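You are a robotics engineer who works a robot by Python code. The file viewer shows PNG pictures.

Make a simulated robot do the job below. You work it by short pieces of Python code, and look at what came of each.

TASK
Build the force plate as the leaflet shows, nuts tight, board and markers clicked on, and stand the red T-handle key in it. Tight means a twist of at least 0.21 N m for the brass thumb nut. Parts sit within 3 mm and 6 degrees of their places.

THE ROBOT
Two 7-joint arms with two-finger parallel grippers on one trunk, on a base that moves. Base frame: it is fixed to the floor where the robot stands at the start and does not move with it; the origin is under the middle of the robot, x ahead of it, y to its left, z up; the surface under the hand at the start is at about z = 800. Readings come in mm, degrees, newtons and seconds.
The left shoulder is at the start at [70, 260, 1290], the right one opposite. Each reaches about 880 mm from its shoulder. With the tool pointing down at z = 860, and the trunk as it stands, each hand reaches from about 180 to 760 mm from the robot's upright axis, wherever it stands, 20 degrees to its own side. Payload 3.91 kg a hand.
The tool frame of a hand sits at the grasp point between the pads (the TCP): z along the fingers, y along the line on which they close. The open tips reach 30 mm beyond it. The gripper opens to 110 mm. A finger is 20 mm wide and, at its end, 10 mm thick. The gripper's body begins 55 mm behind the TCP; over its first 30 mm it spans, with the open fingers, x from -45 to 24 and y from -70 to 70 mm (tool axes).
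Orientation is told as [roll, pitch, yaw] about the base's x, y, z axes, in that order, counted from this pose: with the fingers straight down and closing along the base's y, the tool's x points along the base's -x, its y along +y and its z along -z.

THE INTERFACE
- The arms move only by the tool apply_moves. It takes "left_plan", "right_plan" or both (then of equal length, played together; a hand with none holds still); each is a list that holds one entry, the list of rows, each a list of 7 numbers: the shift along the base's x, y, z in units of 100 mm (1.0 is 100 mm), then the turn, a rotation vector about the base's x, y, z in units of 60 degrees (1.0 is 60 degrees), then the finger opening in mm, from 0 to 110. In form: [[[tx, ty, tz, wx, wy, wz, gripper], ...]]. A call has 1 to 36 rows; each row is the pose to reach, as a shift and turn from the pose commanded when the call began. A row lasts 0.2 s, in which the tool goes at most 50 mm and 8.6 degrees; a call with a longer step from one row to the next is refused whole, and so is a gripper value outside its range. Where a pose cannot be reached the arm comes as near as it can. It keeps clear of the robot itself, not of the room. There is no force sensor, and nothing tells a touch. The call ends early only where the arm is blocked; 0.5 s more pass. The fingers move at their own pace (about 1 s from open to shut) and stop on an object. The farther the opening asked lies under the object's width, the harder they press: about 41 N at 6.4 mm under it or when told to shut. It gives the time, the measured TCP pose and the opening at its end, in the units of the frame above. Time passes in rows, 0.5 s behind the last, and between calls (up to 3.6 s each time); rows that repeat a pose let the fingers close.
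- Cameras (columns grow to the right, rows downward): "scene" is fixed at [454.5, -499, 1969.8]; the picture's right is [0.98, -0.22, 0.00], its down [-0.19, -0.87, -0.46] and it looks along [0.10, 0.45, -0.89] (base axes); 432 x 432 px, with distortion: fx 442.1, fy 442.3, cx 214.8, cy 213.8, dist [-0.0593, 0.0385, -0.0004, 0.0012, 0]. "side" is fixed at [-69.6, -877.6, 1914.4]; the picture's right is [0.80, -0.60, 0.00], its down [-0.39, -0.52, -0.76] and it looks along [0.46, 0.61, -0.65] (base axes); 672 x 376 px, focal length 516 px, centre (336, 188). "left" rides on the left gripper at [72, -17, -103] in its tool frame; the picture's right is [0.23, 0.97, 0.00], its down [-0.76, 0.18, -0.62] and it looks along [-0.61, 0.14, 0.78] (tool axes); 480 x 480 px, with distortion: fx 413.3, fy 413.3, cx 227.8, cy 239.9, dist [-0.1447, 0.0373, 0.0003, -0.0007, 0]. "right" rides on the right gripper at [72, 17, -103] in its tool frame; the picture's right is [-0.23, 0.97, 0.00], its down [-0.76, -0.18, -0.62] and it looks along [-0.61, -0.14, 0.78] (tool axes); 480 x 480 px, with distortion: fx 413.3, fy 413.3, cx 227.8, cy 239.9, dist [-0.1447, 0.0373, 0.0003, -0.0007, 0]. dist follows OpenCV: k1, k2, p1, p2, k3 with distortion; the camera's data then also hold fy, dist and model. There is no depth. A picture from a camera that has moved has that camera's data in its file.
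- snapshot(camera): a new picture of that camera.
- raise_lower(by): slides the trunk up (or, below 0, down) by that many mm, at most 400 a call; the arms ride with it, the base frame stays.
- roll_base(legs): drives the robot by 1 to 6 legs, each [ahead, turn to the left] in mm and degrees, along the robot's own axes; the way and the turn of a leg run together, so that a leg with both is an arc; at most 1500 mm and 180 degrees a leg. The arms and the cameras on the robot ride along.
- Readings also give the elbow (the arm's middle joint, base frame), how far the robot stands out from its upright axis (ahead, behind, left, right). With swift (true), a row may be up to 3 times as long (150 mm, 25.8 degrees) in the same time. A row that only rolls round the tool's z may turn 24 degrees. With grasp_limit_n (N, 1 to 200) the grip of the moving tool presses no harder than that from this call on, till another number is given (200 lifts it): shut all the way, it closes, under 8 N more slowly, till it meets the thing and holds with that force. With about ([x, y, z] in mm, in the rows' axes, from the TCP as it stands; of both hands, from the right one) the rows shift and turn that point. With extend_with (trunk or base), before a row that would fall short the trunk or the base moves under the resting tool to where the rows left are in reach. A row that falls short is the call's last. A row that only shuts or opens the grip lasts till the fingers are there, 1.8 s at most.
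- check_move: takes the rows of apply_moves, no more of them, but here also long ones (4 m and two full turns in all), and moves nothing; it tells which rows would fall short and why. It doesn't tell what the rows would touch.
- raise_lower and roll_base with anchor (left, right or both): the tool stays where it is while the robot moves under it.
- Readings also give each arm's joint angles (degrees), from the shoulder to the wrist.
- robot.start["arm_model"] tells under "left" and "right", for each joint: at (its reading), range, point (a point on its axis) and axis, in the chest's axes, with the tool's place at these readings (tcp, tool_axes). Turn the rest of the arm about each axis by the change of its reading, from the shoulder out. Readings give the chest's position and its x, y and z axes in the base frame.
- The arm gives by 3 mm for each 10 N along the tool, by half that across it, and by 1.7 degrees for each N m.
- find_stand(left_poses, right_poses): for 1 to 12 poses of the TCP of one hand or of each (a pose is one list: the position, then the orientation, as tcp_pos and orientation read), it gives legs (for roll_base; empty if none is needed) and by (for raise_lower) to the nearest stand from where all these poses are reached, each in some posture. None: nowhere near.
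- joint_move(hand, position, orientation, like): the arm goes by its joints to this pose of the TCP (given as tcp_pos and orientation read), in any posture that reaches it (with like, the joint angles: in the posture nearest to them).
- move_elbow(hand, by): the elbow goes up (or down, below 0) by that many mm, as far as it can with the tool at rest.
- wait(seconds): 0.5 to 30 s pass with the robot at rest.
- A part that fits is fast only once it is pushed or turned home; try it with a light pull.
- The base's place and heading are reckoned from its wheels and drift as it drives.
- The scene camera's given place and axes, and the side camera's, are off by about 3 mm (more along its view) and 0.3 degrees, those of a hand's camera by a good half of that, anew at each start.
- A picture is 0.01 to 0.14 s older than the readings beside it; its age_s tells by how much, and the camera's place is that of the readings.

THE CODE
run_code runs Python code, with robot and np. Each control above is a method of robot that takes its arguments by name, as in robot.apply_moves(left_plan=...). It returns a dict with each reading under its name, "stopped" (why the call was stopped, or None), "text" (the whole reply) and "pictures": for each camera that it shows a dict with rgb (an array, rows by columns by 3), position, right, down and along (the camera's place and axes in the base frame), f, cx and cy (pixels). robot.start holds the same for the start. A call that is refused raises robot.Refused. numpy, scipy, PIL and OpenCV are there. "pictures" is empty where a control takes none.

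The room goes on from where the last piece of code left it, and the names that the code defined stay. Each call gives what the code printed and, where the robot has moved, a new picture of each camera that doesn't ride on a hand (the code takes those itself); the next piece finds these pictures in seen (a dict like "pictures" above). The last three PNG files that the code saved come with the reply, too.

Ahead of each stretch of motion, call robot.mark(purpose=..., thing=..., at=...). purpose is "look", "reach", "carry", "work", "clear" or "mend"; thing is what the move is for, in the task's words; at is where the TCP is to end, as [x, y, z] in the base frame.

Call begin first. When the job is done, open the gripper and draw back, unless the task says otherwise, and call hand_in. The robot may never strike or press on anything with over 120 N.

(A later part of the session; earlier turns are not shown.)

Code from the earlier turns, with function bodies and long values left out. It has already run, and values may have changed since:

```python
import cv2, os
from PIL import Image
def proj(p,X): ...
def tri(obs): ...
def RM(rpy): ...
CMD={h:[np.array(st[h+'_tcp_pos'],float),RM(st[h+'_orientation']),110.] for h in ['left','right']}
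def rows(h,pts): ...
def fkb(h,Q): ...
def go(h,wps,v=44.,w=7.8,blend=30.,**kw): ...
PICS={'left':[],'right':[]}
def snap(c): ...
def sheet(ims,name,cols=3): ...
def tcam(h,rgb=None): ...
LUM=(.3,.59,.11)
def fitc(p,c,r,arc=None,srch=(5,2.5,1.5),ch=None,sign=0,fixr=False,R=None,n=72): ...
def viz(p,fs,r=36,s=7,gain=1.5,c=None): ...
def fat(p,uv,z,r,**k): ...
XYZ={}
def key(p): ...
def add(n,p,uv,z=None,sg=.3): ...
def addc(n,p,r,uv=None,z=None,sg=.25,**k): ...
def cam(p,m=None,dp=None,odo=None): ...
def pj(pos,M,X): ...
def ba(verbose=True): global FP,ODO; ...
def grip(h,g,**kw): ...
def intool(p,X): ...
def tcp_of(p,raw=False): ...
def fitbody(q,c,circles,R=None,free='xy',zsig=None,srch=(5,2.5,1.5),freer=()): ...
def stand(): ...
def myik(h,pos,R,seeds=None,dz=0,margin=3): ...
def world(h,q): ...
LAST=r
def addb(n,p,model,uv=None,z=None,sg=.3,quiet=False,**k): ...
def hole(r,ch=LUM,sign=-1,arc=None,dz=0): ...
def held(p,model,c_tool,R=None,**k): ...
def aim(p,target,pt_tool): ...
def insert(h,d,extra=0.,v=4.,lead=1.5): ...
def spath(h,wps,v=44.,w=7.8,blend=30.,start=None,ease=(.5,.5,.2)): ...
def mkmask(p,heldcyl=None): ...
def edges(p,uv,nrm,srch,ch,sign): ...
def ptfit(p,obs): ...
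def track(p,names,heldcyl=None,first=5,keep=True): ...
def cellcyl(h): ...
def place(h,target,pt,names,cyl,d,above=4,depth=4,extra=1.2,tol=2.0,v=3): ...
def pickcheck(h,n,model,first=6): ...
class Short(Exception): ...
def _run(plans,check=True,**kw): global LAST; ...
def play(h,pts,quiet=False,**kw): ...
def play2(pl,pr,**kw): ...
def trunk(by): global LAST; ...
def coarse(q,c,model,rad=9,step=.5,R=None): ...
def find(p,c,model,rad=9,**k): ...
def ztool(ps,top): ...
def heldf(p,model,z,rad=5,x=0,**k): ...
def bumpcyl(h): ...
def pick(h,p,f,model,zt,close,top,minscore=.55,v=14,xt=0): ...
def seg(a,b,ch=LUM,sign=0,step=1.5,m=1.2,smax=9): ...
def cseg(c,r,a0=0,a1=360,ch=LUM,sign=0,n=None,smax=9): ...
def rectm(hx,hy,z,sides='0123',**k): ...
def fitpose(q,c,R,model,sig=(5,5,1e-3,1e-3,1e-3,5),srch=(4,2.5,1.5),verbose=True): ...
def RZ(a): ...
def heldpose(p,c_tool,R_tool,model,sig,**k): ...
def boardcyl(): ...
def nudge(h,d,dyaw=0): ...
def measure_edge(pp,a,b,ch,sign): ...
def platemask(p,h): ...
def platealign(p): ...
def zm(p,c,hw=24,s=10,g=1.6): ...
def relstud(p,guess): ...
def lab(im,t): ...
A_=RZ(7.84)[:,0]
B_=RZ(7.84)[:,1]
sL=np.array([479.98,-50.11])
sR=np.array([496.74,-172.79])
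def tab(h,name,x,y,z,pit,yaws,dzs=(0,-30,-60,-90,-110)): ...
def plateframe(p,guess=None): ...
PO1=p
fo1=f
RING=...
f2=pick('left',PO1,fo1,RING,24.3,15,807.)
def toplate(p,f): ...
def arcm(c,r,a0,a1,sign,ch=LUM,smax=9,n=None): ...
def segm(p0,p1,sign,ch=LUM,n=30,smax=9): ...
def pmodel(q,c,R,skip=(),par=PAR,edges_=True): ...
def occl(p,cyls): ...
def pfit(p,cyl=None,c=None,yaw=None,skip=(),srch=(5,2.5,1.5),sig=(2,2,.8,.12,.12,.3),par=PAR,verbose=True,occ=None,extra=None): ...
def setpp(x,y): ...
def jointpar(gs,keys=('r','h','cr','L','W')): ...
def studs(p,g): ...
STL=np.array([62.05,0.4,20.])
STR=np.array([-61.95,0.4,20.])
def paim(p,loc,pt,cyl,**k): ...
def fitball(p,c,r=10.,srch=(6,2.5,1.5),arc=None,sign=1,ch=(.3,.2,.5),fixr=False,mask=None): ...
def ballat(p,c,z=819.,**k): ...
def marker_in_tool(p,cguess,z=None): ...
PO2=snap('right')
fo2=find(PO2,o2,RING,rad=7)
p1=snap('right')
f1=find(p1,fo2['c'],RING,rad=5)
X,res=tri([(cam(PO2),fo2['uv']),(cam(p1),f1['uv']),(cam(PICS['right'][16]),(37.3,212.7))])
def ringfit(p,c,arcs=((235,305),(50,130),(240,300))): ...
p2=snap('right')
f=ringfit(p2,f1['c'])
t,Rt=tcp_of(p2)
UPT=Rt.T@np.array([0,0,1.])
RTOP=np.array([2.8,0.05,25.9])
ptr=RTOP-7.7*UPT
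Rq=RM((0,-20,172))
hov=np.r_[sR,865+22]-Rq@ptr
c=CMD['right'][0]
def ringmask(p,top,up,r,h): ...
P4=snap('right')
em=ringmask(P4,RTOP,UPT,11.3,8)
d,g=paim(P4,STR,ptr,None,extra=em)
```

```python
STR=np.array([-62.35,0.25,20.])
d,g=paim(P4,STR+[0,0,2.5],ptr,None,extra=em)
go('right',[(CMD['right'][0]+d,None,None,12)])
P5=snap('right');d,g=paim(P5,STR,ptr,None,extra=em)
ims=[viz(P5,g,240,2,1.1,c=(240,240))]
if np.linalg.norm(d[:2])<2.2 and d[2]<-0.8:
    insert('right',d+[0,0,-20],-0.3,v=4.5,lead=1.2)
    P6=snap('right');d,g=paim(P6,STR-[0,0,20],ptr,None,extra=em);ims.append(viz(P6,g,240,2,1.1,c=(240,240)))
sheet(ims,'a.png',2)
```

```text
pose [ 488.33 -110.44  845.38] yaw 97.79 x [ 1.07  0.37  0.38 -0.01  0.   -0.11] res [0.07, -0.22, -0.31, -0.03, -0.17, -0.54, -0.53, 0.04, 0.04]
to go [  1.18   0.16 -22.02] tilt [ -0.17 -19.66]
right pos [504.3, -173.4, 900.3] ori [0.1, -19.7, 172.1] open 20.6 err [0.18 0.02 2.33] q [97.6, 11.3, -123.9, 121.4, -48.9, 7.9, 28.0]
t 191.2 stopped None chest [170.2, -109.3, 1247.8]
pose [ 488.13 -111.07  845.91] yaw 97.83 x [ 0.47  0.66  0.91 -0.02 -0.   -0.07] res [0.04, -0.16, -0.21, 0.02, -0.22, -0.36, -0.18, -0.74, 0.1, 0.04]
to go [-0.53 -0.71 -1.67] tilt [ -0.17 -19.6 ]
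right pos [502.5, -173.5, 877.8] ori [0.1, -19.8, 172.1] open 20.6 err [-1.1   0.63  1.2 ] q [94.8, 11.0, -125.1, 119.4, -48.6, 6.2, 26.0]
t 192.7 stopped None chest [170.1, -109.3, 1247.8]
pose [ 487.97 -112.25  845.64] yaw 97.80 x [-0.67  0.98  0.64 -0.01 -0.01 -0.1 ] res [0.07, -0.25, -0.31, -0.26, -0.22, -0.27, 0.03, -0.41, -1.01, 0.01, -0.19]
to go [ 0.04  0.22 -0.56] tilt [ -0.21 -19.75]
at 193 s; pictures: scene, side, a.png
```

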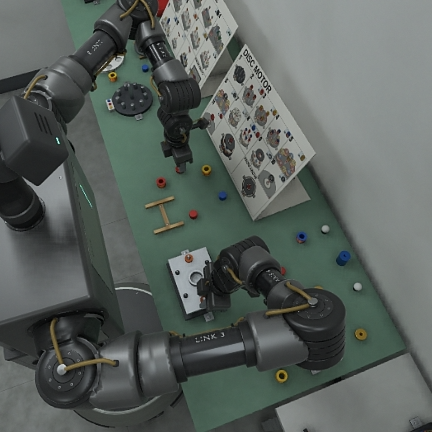

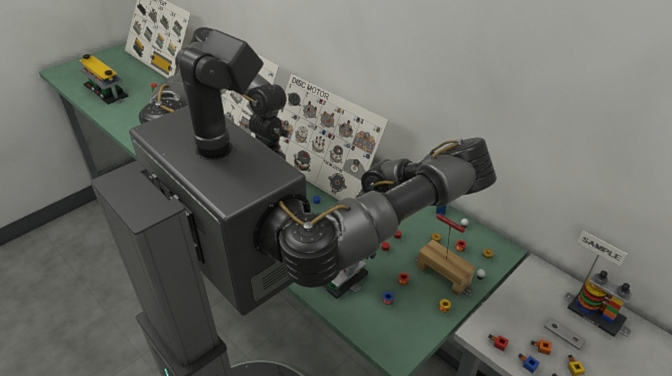

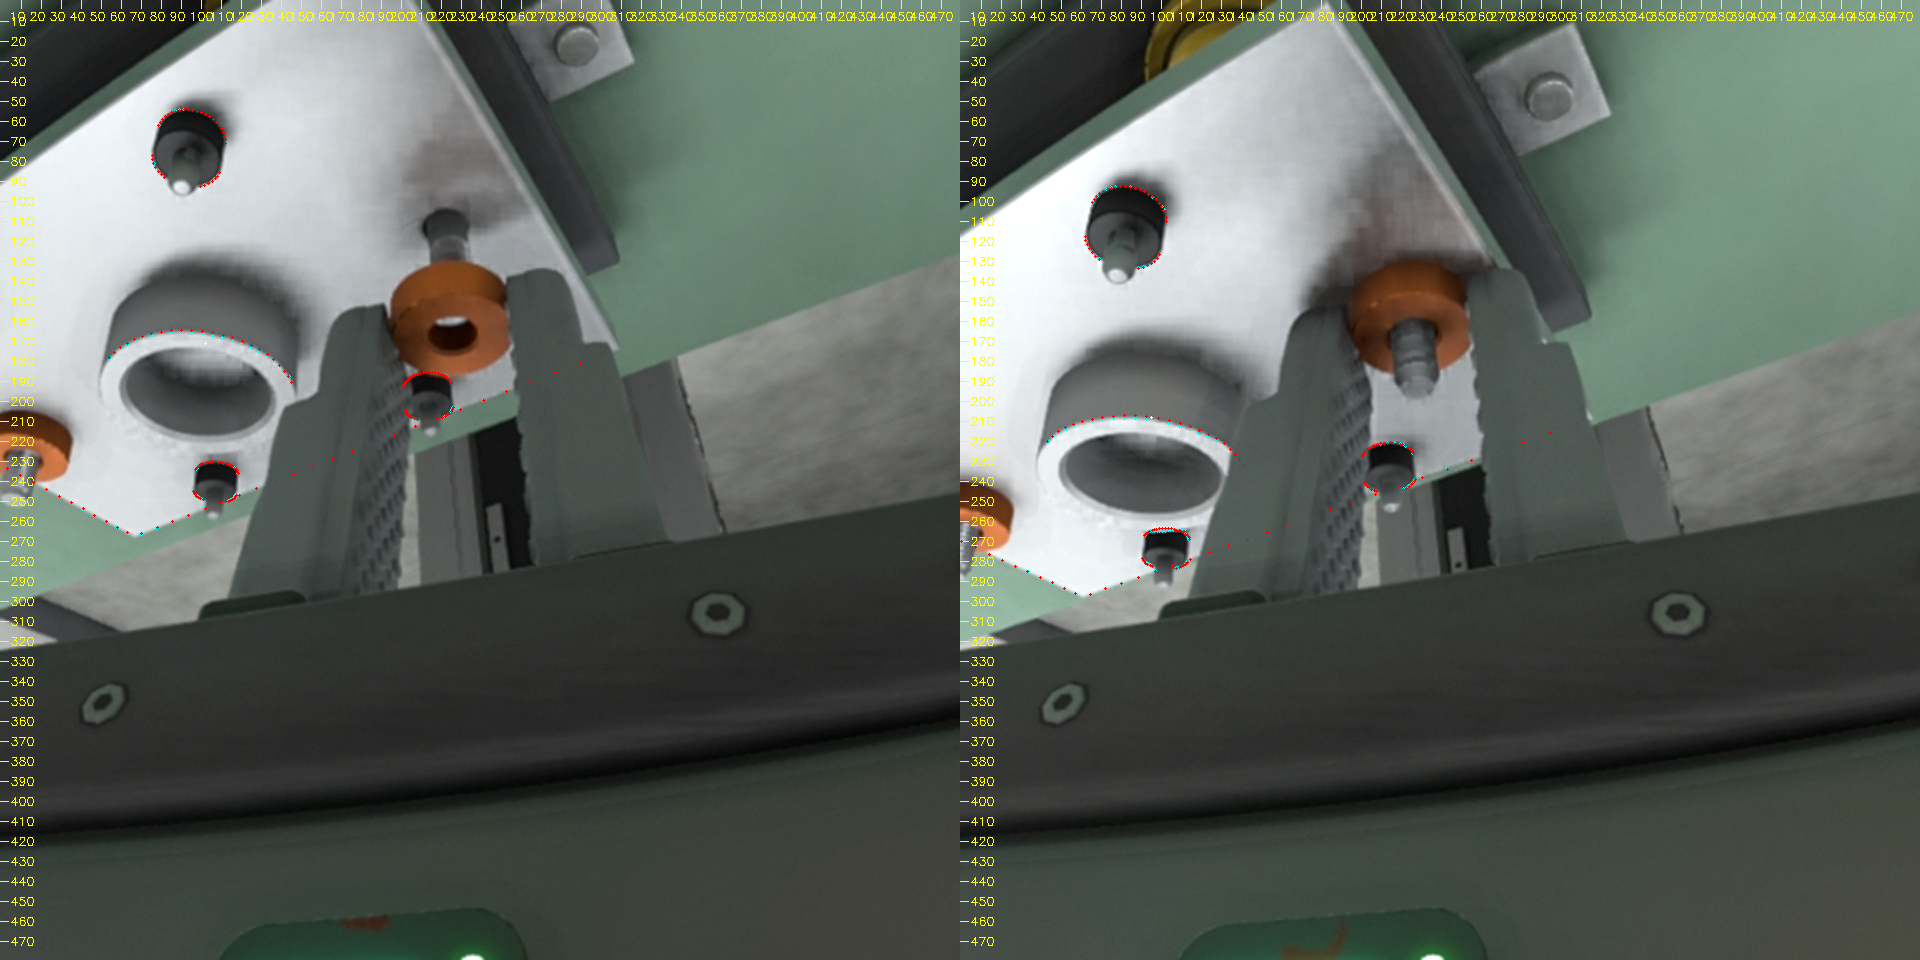

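```python
KEY=np.vstack([np.linspace((708,-268,1007.5),(721,-356,1006),12),np.linspace((714.5,-312,1000),(722,-316,871),12)])
def armpts(h,Q,s=None):
    s=stand() if s is None else s
    p,Rt,J,pts=fkb(h,np.array([Q],float));Rz=RZ(s[2]);W=lambda X:np.array(X)@Rz.T+[s[0],s[1],s[3]]
    return [W(x[0]) for x in pts] if isinstance(pts,list) else W(pts[0])
P=armpts('right',LAST['right_joint angles']);print(np.round(P),LAST['right_elbow'],LAST['right_tcp_pos'])
```

```text
[[ 257. -290. 1248.]
 [ 263. -362. 1248.]
 [ 375. -374. 1257.]
 [ 642. -376. 1262.]
 [ 584. -189. 1133.]
 [ 566. -182. 1058.]
 [ 547. -180. 1006.]] [643.7, -375.4, 1261.0] [502.5, -173.5, 877.8]
at 193 s; pictures: none, as the robot has not moved
```

```python
def body_pts(h,pos,R,g,Q=None):
    """(points, radius) samples of the hand (and the arm, if Q is given)"""
    L=[];sy=1 if h=='right' else -1
    box=np.array([(x,y,z) for x in np.linspace(-45,24,4) for y in np.linspace(-70,70,8) for z in(-55,-85)]+[(x,y,z) for x in np.linspace(-48,35,4) for y in np.linspace(-60,60,6) for z in(-110,-135)])
    L.append(('body',pos+box@R.T,0))
    L.append(('fing',pos+np.array([(x,s*(g/2+y),z) for x in(-10,10) for s in(-1,1) for y,z in((0,30),(10,30),(14,0),(16,-30),(0,0))])@R.T,0))
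    L.append(('cam',pos+np.array([(78,17*sy,-112),(55,12*sy,-112)])@R.T,32))
    if Q is not None:
        P=armpts(h,Q)
        L+=[('upper',np.linspace(P[1],P[3],12),68),('fore',np.linspace(P[3],P[4],10),55),('wrist',np.linspace(P[4],P[6],6),55)]
    return L
def boxdist(X,c,R,half):
    Y=np.abs((X-c)@R)-half;return np.linalg.norm(np.maximum(Y,0),axis=1)+np.minimum(Y.max(1),0)
OBST=dict(key=lambda X:np.linalg.norm(X[:,None]-KEY[None],axis=2).min(1)-8,
 holder=lambda X:boxdist(X,np.array([724,-315,835.]),RZ(7.84),np.array([35,78,36.])),
 wall=lambda X:920-X@A_,
 tent=lambda X:np.maximum.reduce([-51-X@B_,((694-X@A_)*261+(X[:,2]-800)*147)/np.hypot(261,147),X[:,2]-1061]))
def clear(h,pts,show_=True,names=None):
    Q=np.array(LAST[h+'_joint angles'],float);best={};Qs=[]
    for i,(p,R,g) in enumerate(pts):
        Q,e=myik(h,p,R,seeds=[Q]);Qs.append(Q)
        if e>1.5: print('  ik',i,e,Q)
        for n,X,r in body_pts(h,p,R,g,Q):
            for o,fn in OBST.items():
                if names and o not in names: continue
                d=fn(X).min()-r
                if d<best.get(o,(1e9,))[0]: best[o]=(round(float(d)),n,i)
    if show_: print(len(pts),'rows',best,'end q',Q)
    return best
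nut1=np.array([807.2,-207.4,812.])
c,Rc,g=CMD['right']
W=[(c+[3,0,45],None,None,24),([590,-135,940],RM((0,-10,200)),48),([735,-135,935],RM((0,0,250)),None),([800,-190,905],RM((0,0,285)),None),([nut1[0],nut1[1],868],RM((0,0,290)),None,20)]
pts=spath('right',W,start=(c,Rc,34));clear('right',pts)
print(robot.check_move(right_plan=[rows('right',pts)])['text'])
```

```text
21 rows {'key': (31, 'body', 16), 'holder': (27, 'fing', 19), 'wall': (71, 'body', 20), 'tent': (93, 'cam', 11)} end q [  98.    2. -144.   67.  -41.   26. -122.]
every row is in reach
at 193 s; pictures: scene, side
```

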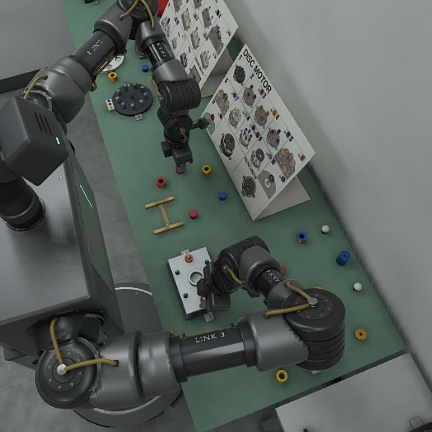

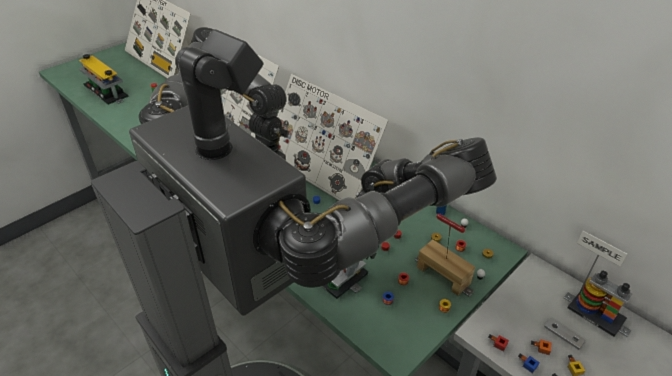

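```python
c,Rc,g=CMD['right']
W=[(c+[3,0,45],None,None,24),([590,-130,938],RM((0,-10,200)),46),([730,-115,925],RM((0,0,250)),None),([806,-165,897],RM((0,0,283)),None),([nut1[0],nut1[1],868],RM((0,0,290)),None,20)]
pts=spath('right',W,start=(c,Rc,34));b=clear('right',pts)
assert b['key'][0]>35
robot.mark(purpose="clear",thing="orange ring",at=[505,-173,920])
play('right',[(c+[0,0,-.3],Rc,34),(c+[0,0,-.3],Rc,34)])
robot.mark(purpose="reach",thing="brass thumb nut",at=[807,-207,868])
play('right',pts)
PN=snap('right')
NUT=[dict(r=4.4,dz=0,ch=LUM,sign=-1),dict(r=14.7,dz=0,ch=(.6,.4,-.6),sign=1,arc=[(20,160)]),dict(r=14.6,dz=0,ch=LUM,sign=1,arc=[(215,325)])]
fn=find(PN,nut1,NUT,rad=7)
sheet([viz(PN,fn,240,2,1.1,c=(240,240)),viz(PN,fn,60,8,1.1)],'a.png',2)
```

```text
21 rows {'key': (46, 'body', 20), 'holder': (28, 'fing', 19), 'wall': (70, 'body', 18), 'tent': (74, 'cam', 11)} end q [  98.    2. -144.   67.  -41.   26. -122.]
right pos [502.7, -173.4, 877.7] ori [0.1, -19.8, 172.1] open 34.7 err [-0.9   0.73  1.4 ] q [94.8, 11.0, -125.0, 119.3, -48.7, 6.2, 26.0]
t 193.7 stopped None chest [170.3, -109.3, 1247.8]
right pos [807.1, -205.9, 869.9] ori [-0.4, 0.1, -69.8] open 46.4 err [-0.1  1.5  1.9] q [92.6, 6.3, -127.7, 62.5, -57.0, 19.0, -134.2]
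t 198.3 stopped None chest [171.2, -108.9, 1245.7]
found [ 806.78 -207.81  812.  ] score 1.00 [(4.4, 0.0), (14.7, 0.0), (14.6, 0.0)] [(0.48, 0.48), (-0.37, 0.45), (-0.13, 0.33)] tool [-0.6  -0.9  58.91]
at 198 s; pictures: scene, side, a.png
```

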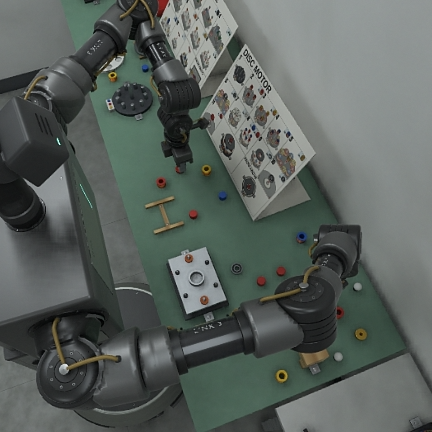

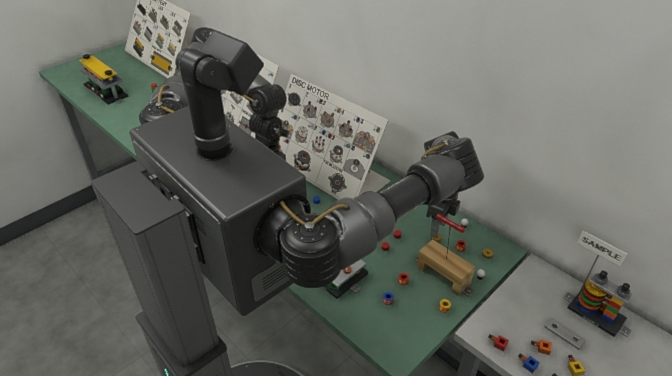

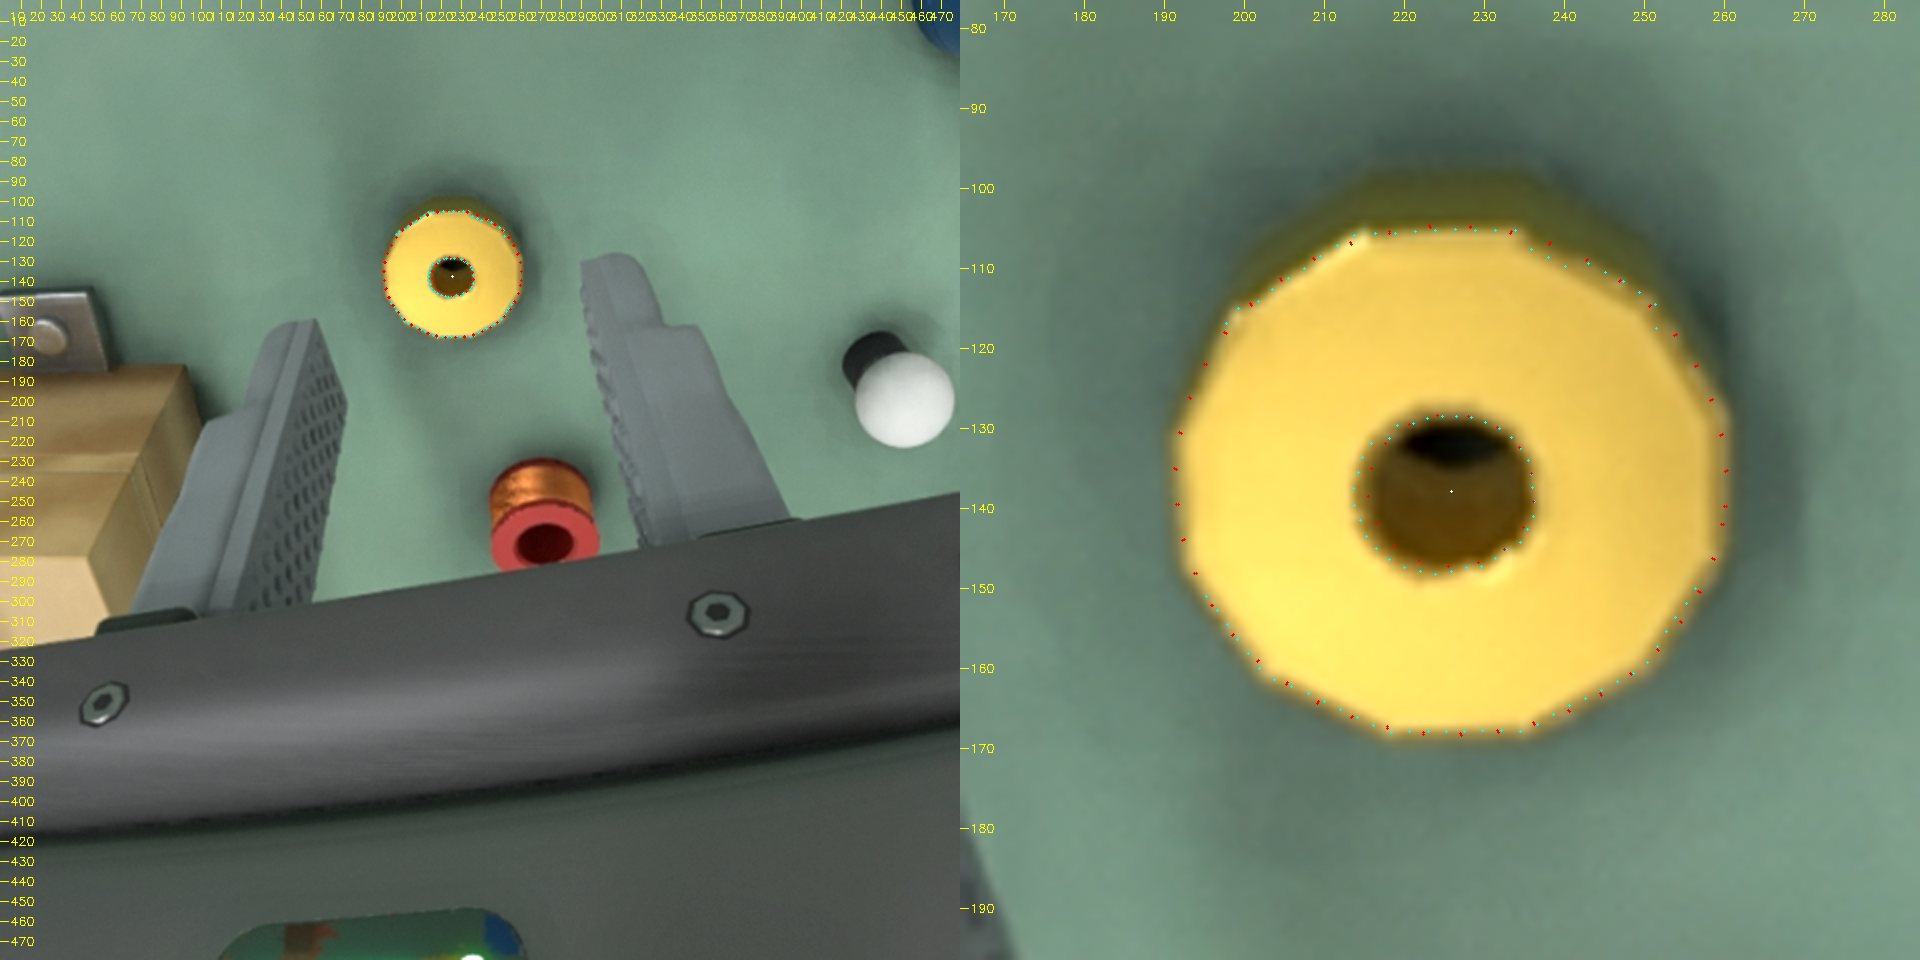

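```python
def nutmodel(q,c,R,ap=14.55,h=11.,bottom=True,hole_=True,sides=True):
    o=R.T@(q['position']-c);M=[];hw=ap*np.tan(np.pi/12)*.72
    for i in range(12):
        a=i*np.pi/6;n=np.array([np.cos(a),np.sin(a),0]);t=np.array([-n[1],n[0],0]);facing=(o-n*ap)@n/np.linalg.norm(o)
        if facing>.15:
            M.append(segm(n*ap-t*hw,n*ap+t*hw,1,ch=LUM,n=6))
            if bottom and facing>.25: M.append(segm(n*ap-t*hw-[0,0,h],n*ap+t*hw-[0,0,h],1,ch=(.5,.3,-1),n=6,smax=3))
        elif facing<-.12: M.append(segm(n*ap-t*hw,n*ap+t*hw,1,ch=(.7,.3,-.6),n=6))
    if hole_:
        az=np.degrees(np.arctan2(o[1],o[0]));M.append(arcm((0,0,0),4.7,az-80,az+80,-1,n=14))
    return M
def nutfit(p,c,yaw=None,z=.01,mask=None,verbose=True,tilt=1e-3,**k):
    q=cam(p);q['mask']=mkmask(p) if mask is None else mask;best=None
    for y in ([0,7.5,15,22.5] if yaw is None else [yaw]):
        R=RZ(y);f=fitpose(q,c,R,nutmodel(q,np.array(c),R,**k),sig=(2,2,z,tilt,tilt,10),srch=(3,2,1.5,1.5),verbose=False)
        f=fitpose(q,f['c'],f['R'],nutmodel(q,f['c'],f['R'],**k),sig=(2,2,z,tilt,tilt,10),srch=(1.5,1.5),verbose=False)
        f['e']=np.mean(np.abs(f['res']))
        if best is None or f['e']<best['e']: best=f
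    f=best;f['p']=p;f['tool']=intool(p,f['c'])
    if verbose: print('nut',f['c'],'yaw%%30 %.1f'%(f['yaw']%30),'tool',f['tool'],'res',f['res'])
    return f
for ap in(14.4,14.55,14.7): f=nutfit(PN,fn['c'],ap=ap,bottom=False)
p2r=PICS['right'][2];fr2=nutfit(p2r,nut1,bottom=False)
print(tri([(cam(PN),f['uv']),(cam(p2r),fr2['uv'])]))
for h in (9,10,11,12): f=nutfit(PN,f['c'],f['yaw'],h=h)
print(XYZ['nut1'])
f=nutfit(PN,f['c'],f['yaw'],h=10)
sheet([viz(PN,f,50,8,1.1),viz(p2r,fr2,50,8,1.1)],'a.png',2)
```

```text
nut [ 806.59 -207.9   812.  ] yaw%30 9.9 tool [-0.62 -1.11 58.91] res [-1.16, 0.35, 0.16, 0.0, -0.08, -0.2, -0.02, 0.13, 0.15, -0.24]
nut [ 806.61 -207.86  812.  ] yaw%30 7.6 tool [-0.59 -1.08 58.91] res [-0.1, -0.13, -0.32, -0.27, -0.36, -0.18, -0.14, -0.06, -0.24]
nut [ 806.61 -207.88  812.  ] yaw%30 7.1 tool [-0.61 -1.09 58.91] res [-0.65, -0.09, -0.38, -0.23, -0.34, -0.14, -0.04, 0.01, -0.12]
nut [ 806.63 -207.33  812.  ] yaw%30 9.6 tool [ 11.51 -88.82  82.28] res [-0.28, 0.12, 0.01, 0.08, -0.0, -0.13, -0.08, -0.02, -0.04, -0.16, -0.44]
(array([ 806.62, -207.57,  812.08]), [array([ 0.1, -0.6]), array([-0.5,  0.1])])
nut [ 806.64 -207.89  812.  ] yaw%30 8.7 tool [-0.63 -1.06 58.91] res [-0.58, 0.04, -0.19, -0.15, -0.28, -0.25, -0.37, -0.45, -0.33, -0.25, -0.24, -0.28]
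nut [ 806.62 -207.97  812.  ] yaw%30 6.4 tool [-0.7  -1.11 58.91] res [0.05, -0.3, 0.24, -0.48, 0.01, -0.58, -0.27, -0.44, -0.3, -0.17, -0.04, -0.04]
nut [ 806.62 -208.05  812.  ] yaw%30 4.6 tool [-0.76 -1.14 58.91] res [-0.22, -0.65, 0.58, -0.91, 0.28, -0.9, -0.22, -0.45, -0.31, -0.11, 0.1, 0.12]
nut [ 806.61 -208.01  812.  ] yaw%30 4.6 tool [-0.73 -1.13 58.91] res [0.25, -1.37, 0.39, -1.53, 0.13, -1.45, -0.3, -0.47, -0.32, -0.14, 0.05, 0.03]
[ 806.11 -206.81  813.03]
nut [ 806.62 -207.97  812.  ] yaw%30 6.2 tool [-0.7  -1.11 58.91] res [0.1, -0.32, 0.23, -0.49, 0.01, -0.59, -0.28, -0.44, -0.3, -0.18, -0.05, -0.05]
at 198 s; pictures: a.png
```

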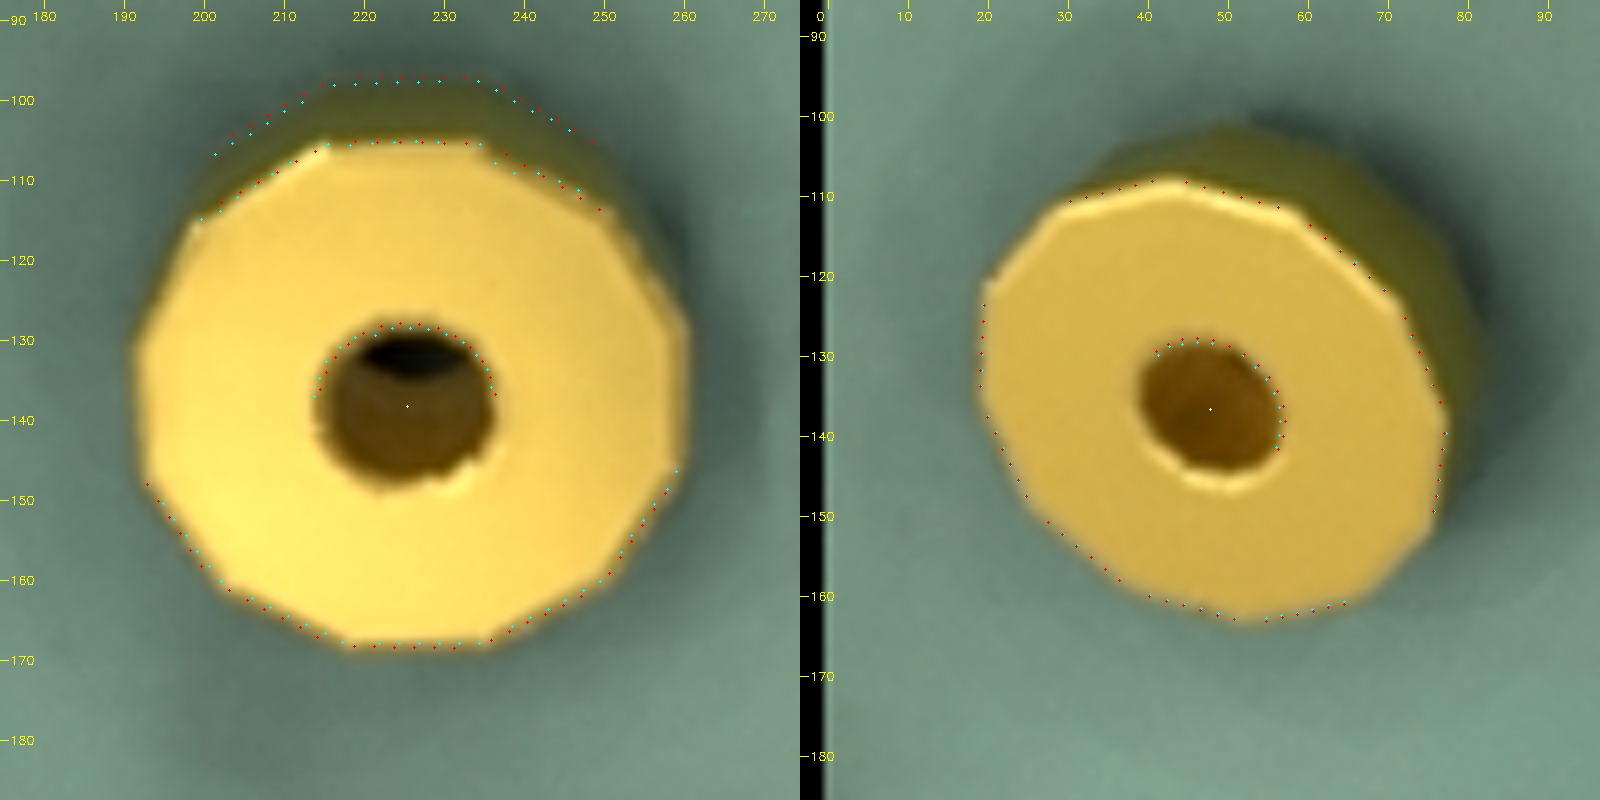

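```python
def nutmodel(q,c,R,ap=14.47,h=11.,bottom=True,hole_=True,sides=True):
    o=R.T@(q['position']-c);M=[];hw=ap*np.tan(np.pi/12)*.72;z=np.array([0,0,.8])
    for i in range(12):
        a=i*np.pi/6;n=np.array([np.cos(a),np.sin(a),0]);t=np.array([-n[1],n[0],0]);facing=(o-n*ap)@n/np.linalg.norm(o)
        if facing>.15:
            if sides: M.append(segm(n*ap-t*hw-z,n*ap+t*hw-z,1,ch=LUM,n=6))
            if bottom and facing>.25: M.append(segm(n*ap-t*hw-[0,0,h],n*ap+t*hw-[0,0,h],1,ch=(.5,.3,-1),n=6,smax=3))
        elif facing<-.12: M.append(segm(n*ap-t*hw-z,n*ap+t*hw-z,1,ch=(.5,.3,-1),n=6))
    if hole_:
        az=np.degrees(np.arctan2(o[1],o[0]));M.append(arcm((0,0,0),4.55,az-80,az+80,-1,n=14))
    return M
f=nutfit(PN,fn['c'],9,bottom=False)
yw=270+f['yaw']%30;print(yw)
robot.mark(purpose="reach",thing="brass thumb nut",at=[807,-208,832])
t,Rt=tcp_of(PN);d=f['c']-t+[0,0,19.8];print(d)
go('right',[(CMD['right'][0]+d*[1,1,.6],RM((0,0,yw)),None,14),(CMD['right'][0]+d,None,None,12)],blend=8)
p1=snap('right');f1=nutfit(p1,f['c'],f['yaw'],bottom=False)
assert np.abs(f1['tool'][:2]).max()<3
grip('right',22)
p2=snap('right');f2=nutfit(p2,f1['c'],f1['yaw'],bottom=False);print(ztool([p1,p2],812.))
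sheet([viz(p1,f1,60,6,1.1),viz(p2,f2,60,6,1.1)],'a.png',2)
```

```text
nut [ 806.75 -208.29  812.  ] yaw%30 11.1 tool [-1.04 -1.1  58.91] res [-0.22, 0.42, 0.34, 0.27, 0.34, 0.39, 0.47, 0.45, 0.42, 0.68]
281.0519617648503
[ -1.29  -1.29 -39.1 ]
right pos [805.4, -208.6, 829.5] ori [-0.6, 0.2, -78.9] open 46.3 err [-0.51  0.09  0.6 ] q [87.5, 5.5, -127.0, 57.6, -56.2, 17.1, -127.9]
t 199.5 stopped None chest [171.1, -109.0, 1245.7]
nut [ 806.73 -208.6   812.  ] yaw%30 11.7 tool [ 0.14  0.58 19.64] res [0.34, 0.5, 0.21, 0.26, 0.87, 0.83, 0.96, 1.03, 0.91, 0.63, 0.61]
right pos [804.6, -207.2, 829.4] ori [-0.6, 0.2, -78.9] open 28.1 err [-1.31  1.49  0.5 ] q [87.5, 5.5, -127.0, 57.9, -56.3, 17.0, -127.7]
t 200.8 stopped None chest [171.1, -109.0, 1245.7]
nut [ 804.63 -208.48  812.  ] yaw%30 11.6 tool [-0.03 -0.19 18.5 ] res [-2.11, 0.58, 0.04, 0.18, 0.49, 0.64, 0.62, 0.45, -0.01, 0.77]
18.26299781173259
at 201 s; pictures: scene, side, a.png
```

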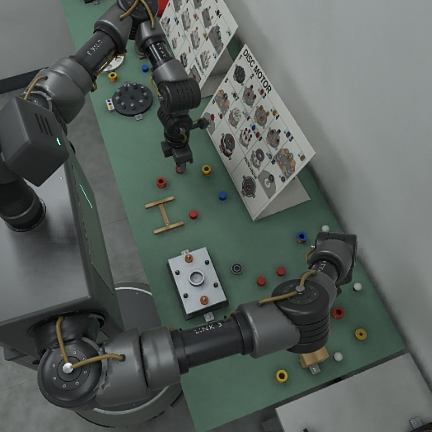

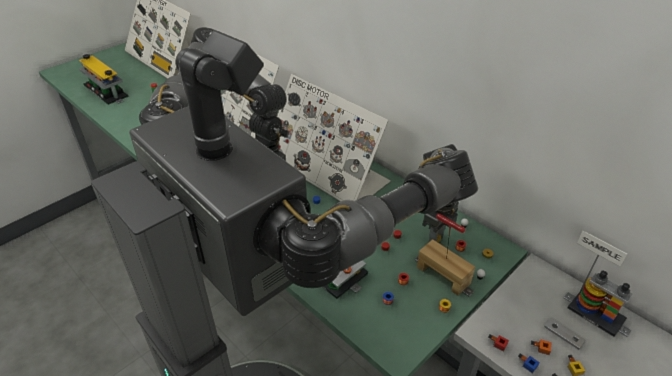

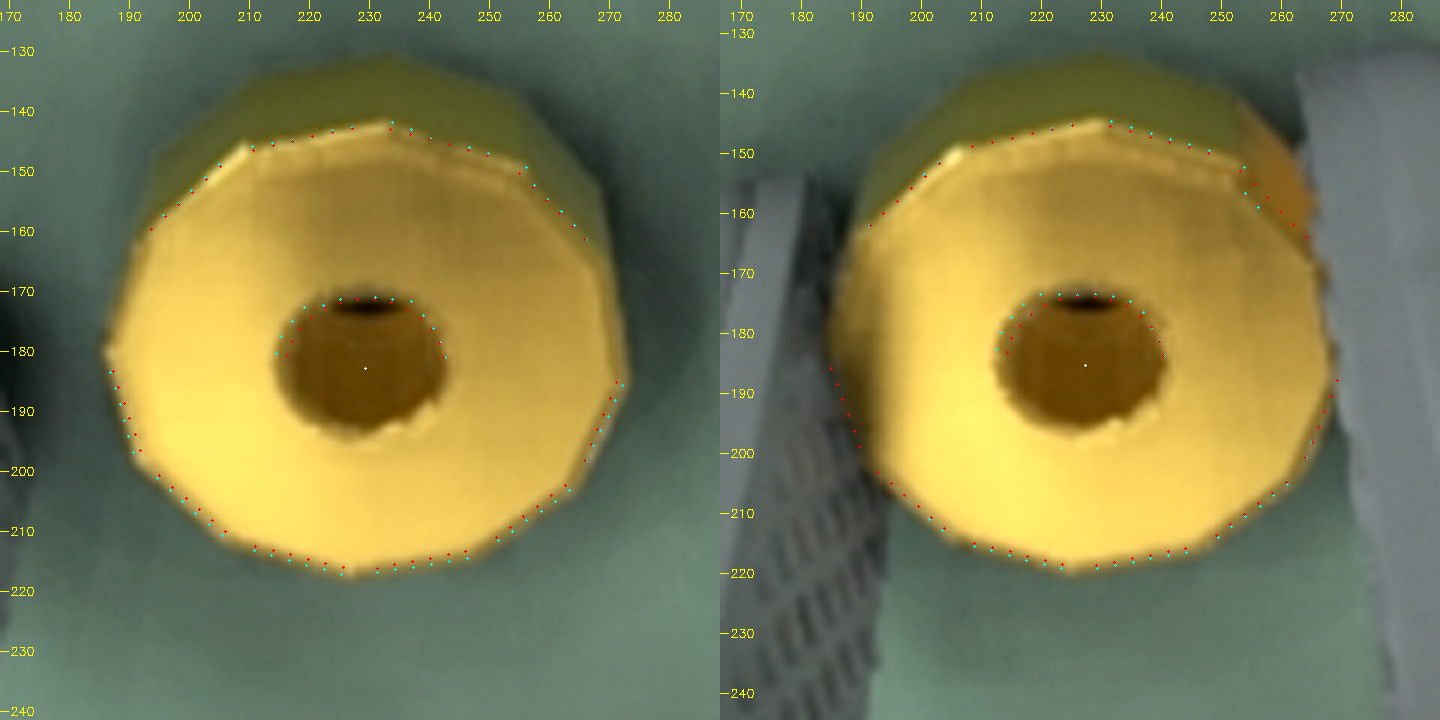

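```python
import functools
_nm=nutmodel
def nutmodel(q,c,R,ap=14.68,**k): return _nm(q,c,R,ap=ap,**k)
t,Rt=tcp_of(p2);f2=nutfit(p2,[f2['c'][0],f2['c'][1],t[2]-18.7],f2['yaw'],bottom=False)
f3=nutfit(p2,f2['c'],f2['yaw'],z=2,bottom=False)
NT=np.array([f2['tool'][0],f2['tool'][1],18.7]);ptn=NT+[0,0,12]
c=CMD['right'][0];Rq=RM((0,0,363));hov=np.r_[sL,865+22]-Rq@ptn
W=[(c+[0,4,45],None,None,26),([800,-160,905],RM((0,0,284)),None),([715,-112,930],RM((0,0,305)),None),([560,-68,942],RM((0,0,345)),None),(hov+[2,0,18],Rq,None),(hov,None,None,16)]
pts=spath('right',W);b=clear('right',pts);assert b['key'][0]>30
robot.mark(purpose="carry",thing="brass thumb nut",at=[480,-50,893])
play('right',pts)
OCC=[(*sL,4.5,850,865),(*sR,4.5,850,865),(*sL,11.3,845,853),(*sR,11.3,845,853)]
NC=[((NT[0],NT[1]),15.5,18,31.5)]
P7=snap('right');d,g=paim(P7,STL,ptn,NC)
Image.fromarray(viz(P7,g,240,2,1.1,c=(240,240))).save('a.png')
sheet(studs(P7,g),'b.png',2);print([l for l in LAST['text'].split('\n') if 'allow' in l])
```

```text
nut [ 804.67 -208.65  811.8 ] yaw%30 11.3 tool [-0.2  -0.18 18.7 ] res [-2.26, 0.12, -0.34, -0.23, 0.02, 0.16, 0.07, -0.15, 0.75]
nut [ 804.67 -208.68  811.74] yaw%30 11.3 tool [-0.24 -0.19 18.77] res [-2.26, 0.14, -0.32, -0.2, 0.04, 0.17, 0.09, -0.13, 0.75]
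16 rows {'key': (41, 'body', 1), 'holder': (26, 'body', 0), 'wall': (76, 'body', 2), 'tent': (70, 'cam', 4)} end q [ 101.  -14. -115.  118.  -61.   -3. -138.]
right pos [478.7, -50.6, 920.2] ori [-0.3, 0.2, 3.1] open 28.1 err [-1.07 -0.66  2.5 ] q [101.3, -14.4, -114.8, 118.2, -60.6, -2.5, -138.4]
t 204.5 stopped None chest [171.0, -108.7, 1245.7]
pose [ 489.51 -111.64  844.31] yaw 97.90 x [-0.28 -0.62 -0.69 -0.    0.01 -0.  ] res [-0.4, -0.02, -0.31, -0.37, -0.15, -0.06, -0.13, -0.04, -0.25, 0.05, 0.14, 0.36]
to go [  1.03   1.11 -24.7 ] tilt [-0.32  0.31]
1 stud in plate [62.83  0.38 20.  ] [(1.67, 1.67), (0.14, 0.38)]
["right joints allow a turn about the tool's z of: [310.0, -30.0]"]
at 205 s; pictures: scene, side, a.png, b.png
```

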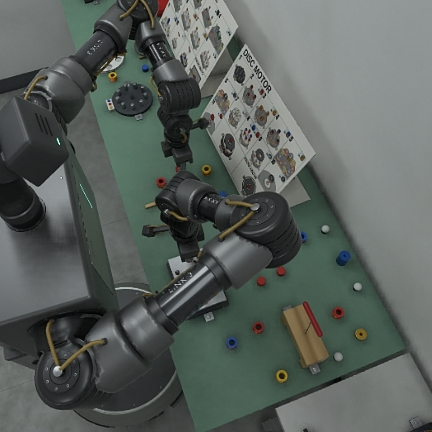

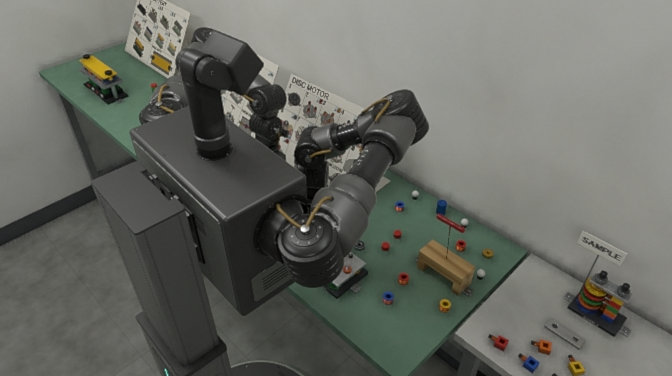

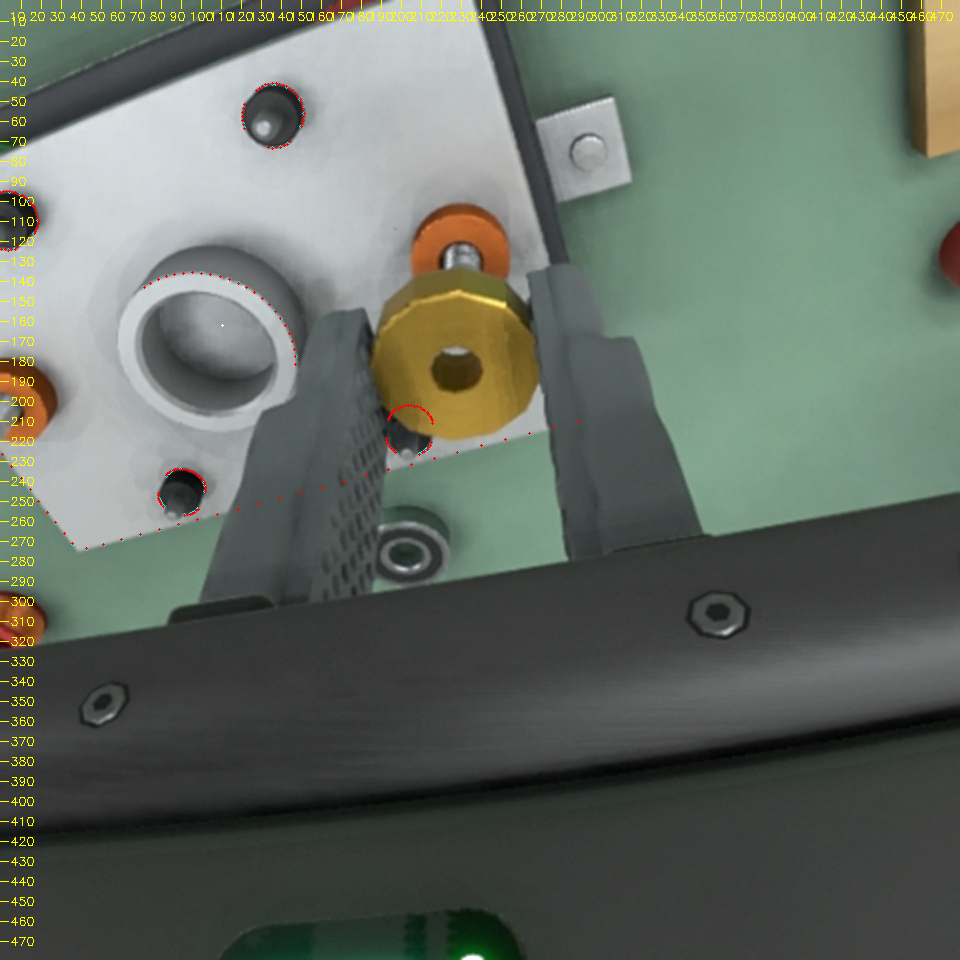

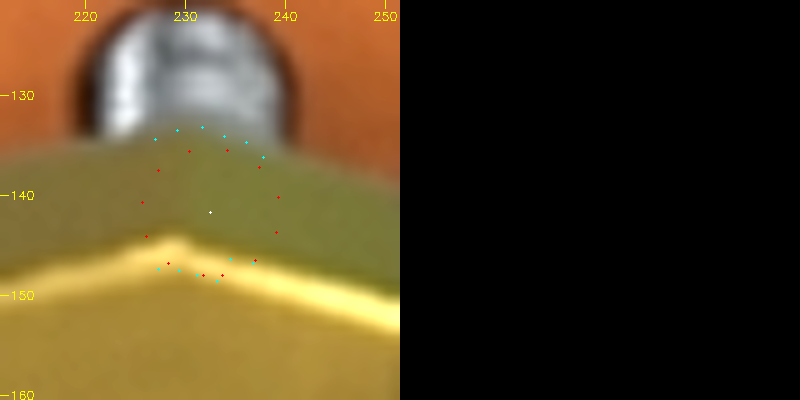

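```python
def shank(p,g,loc,z0,z1,r=3.95):
    """sideways offset of the stud's shank from its expected line"""
    q=cam(p);X=g['c']+g['R']@np.array([loc[0],loc[1],0]);v=X-q['position'];s=np.array([-v[1],v[0],0]);s/=np.linalg.norm(s);out=[]
    for sg in(-1,1):
        P=np.array([X+[0,0,z]+sg*r*s for z in np.linspace(z0,z1,8)]);uv=proj(q,P);n=proj(q,P+s)-uv;sc=np.linalg.norm(n,axis=1);n/=sc[:,None]
        E,b,ok=edges(q,uv,n*sg,2.5,(0,.2,1),1);out.append(np.median((np.sum((E-uv)*n,1)/sc)[ok]))
    print('shank off',np.round(out,2),'along',g['R'].T@s);return np.mean(out)*(g['R'].T@s)
off=shank(P7,g,STL,8.5,11.5);print(off)
STL=STL+off*.7;print(STL)
d,g=paim(P7,STL+[0,0,2.5],ptn,NC)
go('right',[(CMD['right'][0]+d,RM((0,0,384)),None,12)])
P8=snap('right');d,g=paim(P8,STL,ptn,NC)
Image.fromarray(viz(P8,g,240,2,1.1,c=(240,240))).save('a.png')
```

```text
shank off [ 0.18 -0.22] along [ 0.95 -0.3   0.  ]
[-0.02  0.   -0.  ]
[62.04  0.4  20.  ]
pose [ 489.51 -111.64  844.31] yaw 97.90 x [-0.28 -0.62 -0.69 -0.    0.01 -0.  ] res [-0.4, -0.02, -0.31, -0.37, -0.15, -0.06, -0.13, -0.04, -0.25, 0.05, 0.14, 0.36]
to go [  1.03   1.1  -22.2 ] tilt [-0.32  0.31]
right pos [480.2, -49.4, 897.8] ori [-0.2, 0.3, 24.0] open 28.1 err [-0.6  -0.56  2.3 ] q [99.3, -15.8, -118.3, 115.9, -58.4, -4.3, -160.8]
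t 205.9 stopped None chest [171.2, -108.9, 1245.7]
pose [ 491.17 -112.38  845.67] yaw 97.85 x [-1.24 -2.17  0.67 -0.   -0.02 -0.05] res [-0.0, -0.23, -0.37, -0.2, 0.01, -0.19, 0.15, 0.32, 0.44]
to go [-0.19 -0.5  -1.38] tilt [-0.41  0.27]
at 206 s; pictures: scene, side, a.png
```

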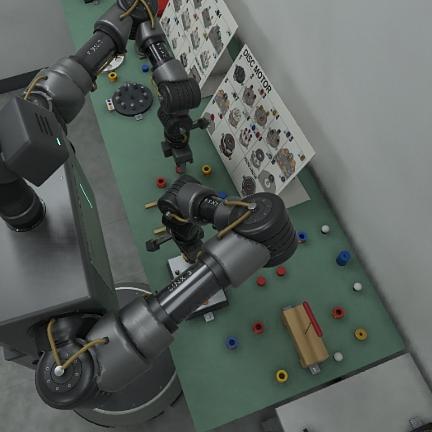

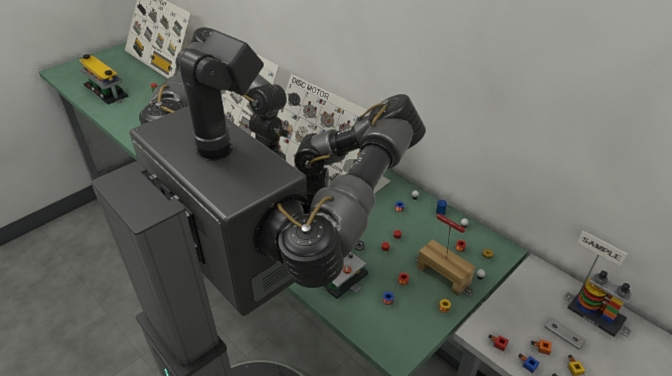

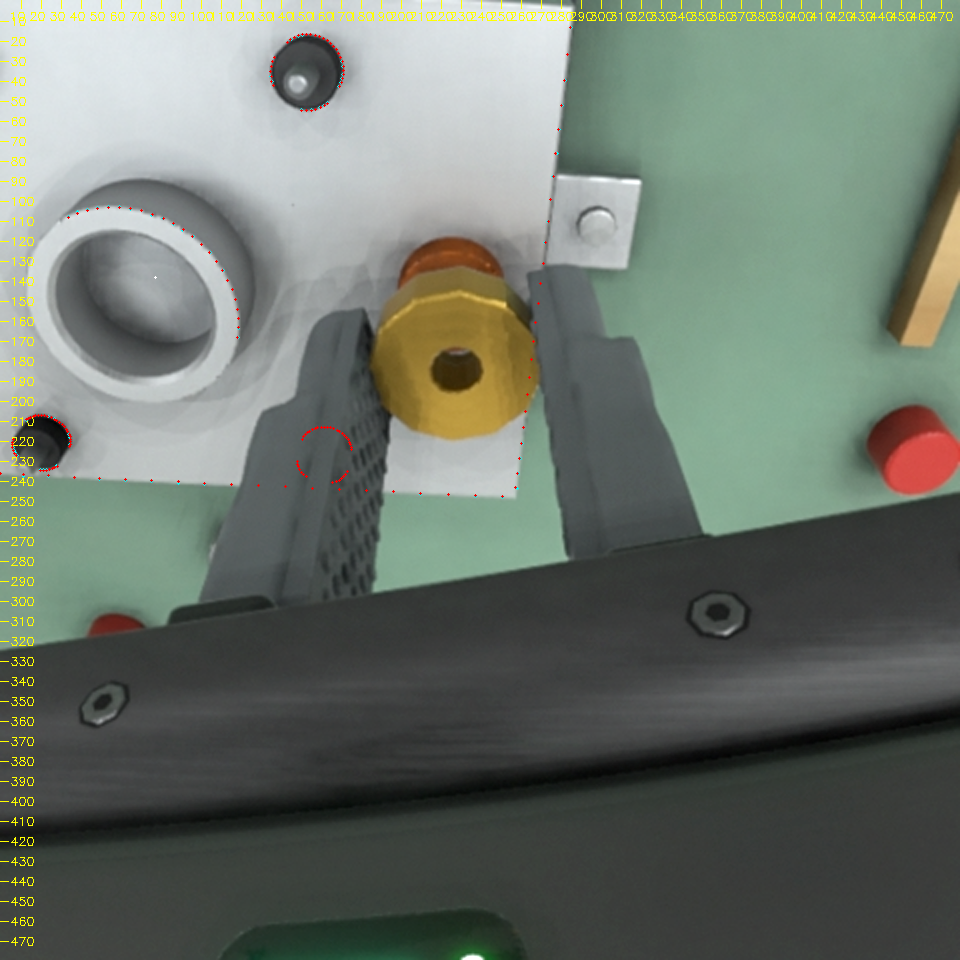

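```python
insert('right',d+[0,0,-6],0,v=3,lead=1.0)
P9=snap('right');d,g=paim(P9,STL,ptn,NC)
t,Rt=tcp_of(P9);f9=nutfit(P9,t+Rt@NT,None,z=1,bottom=False)
Image.fromarray(viz(P9,[g,f9],120,4,1.1,c=(228,170))).save('a.png')
```

```text
right pos [480.5, -49.5, 890.0] ori [-0.3, 0.2, 23.9] open 26.9 err [-0.11 -0.16  1.89] q [98.3, -16.0, -119.2, 115.4, -58.3, -5.2, -161.0]
t 206.9 stopped None chest [171.6, -108.9, 1245.7]
pose [ 489.18 -111.8   846.66] yaw 97.75 x [-0.39 -0.28  1.66 -0.   -0.02 -0.15] res [0.06, -0.45, -0.42, -0.19, -0.02, -0.12, 0.13, 0.28, 0.36]
to go [-0.    0.35  6.55] tilt [-0.63  0.28]
nut [481.71 -50.14 871.36] yaw%30 3.9 tool [-1.57 -0.28 19.47] res [0.03, 0.03, -0.11, -0.31, -0.33, -0.32, 0.36, 0.05, 0.46]
at 207 s; pictures: scene, side, a.png
```

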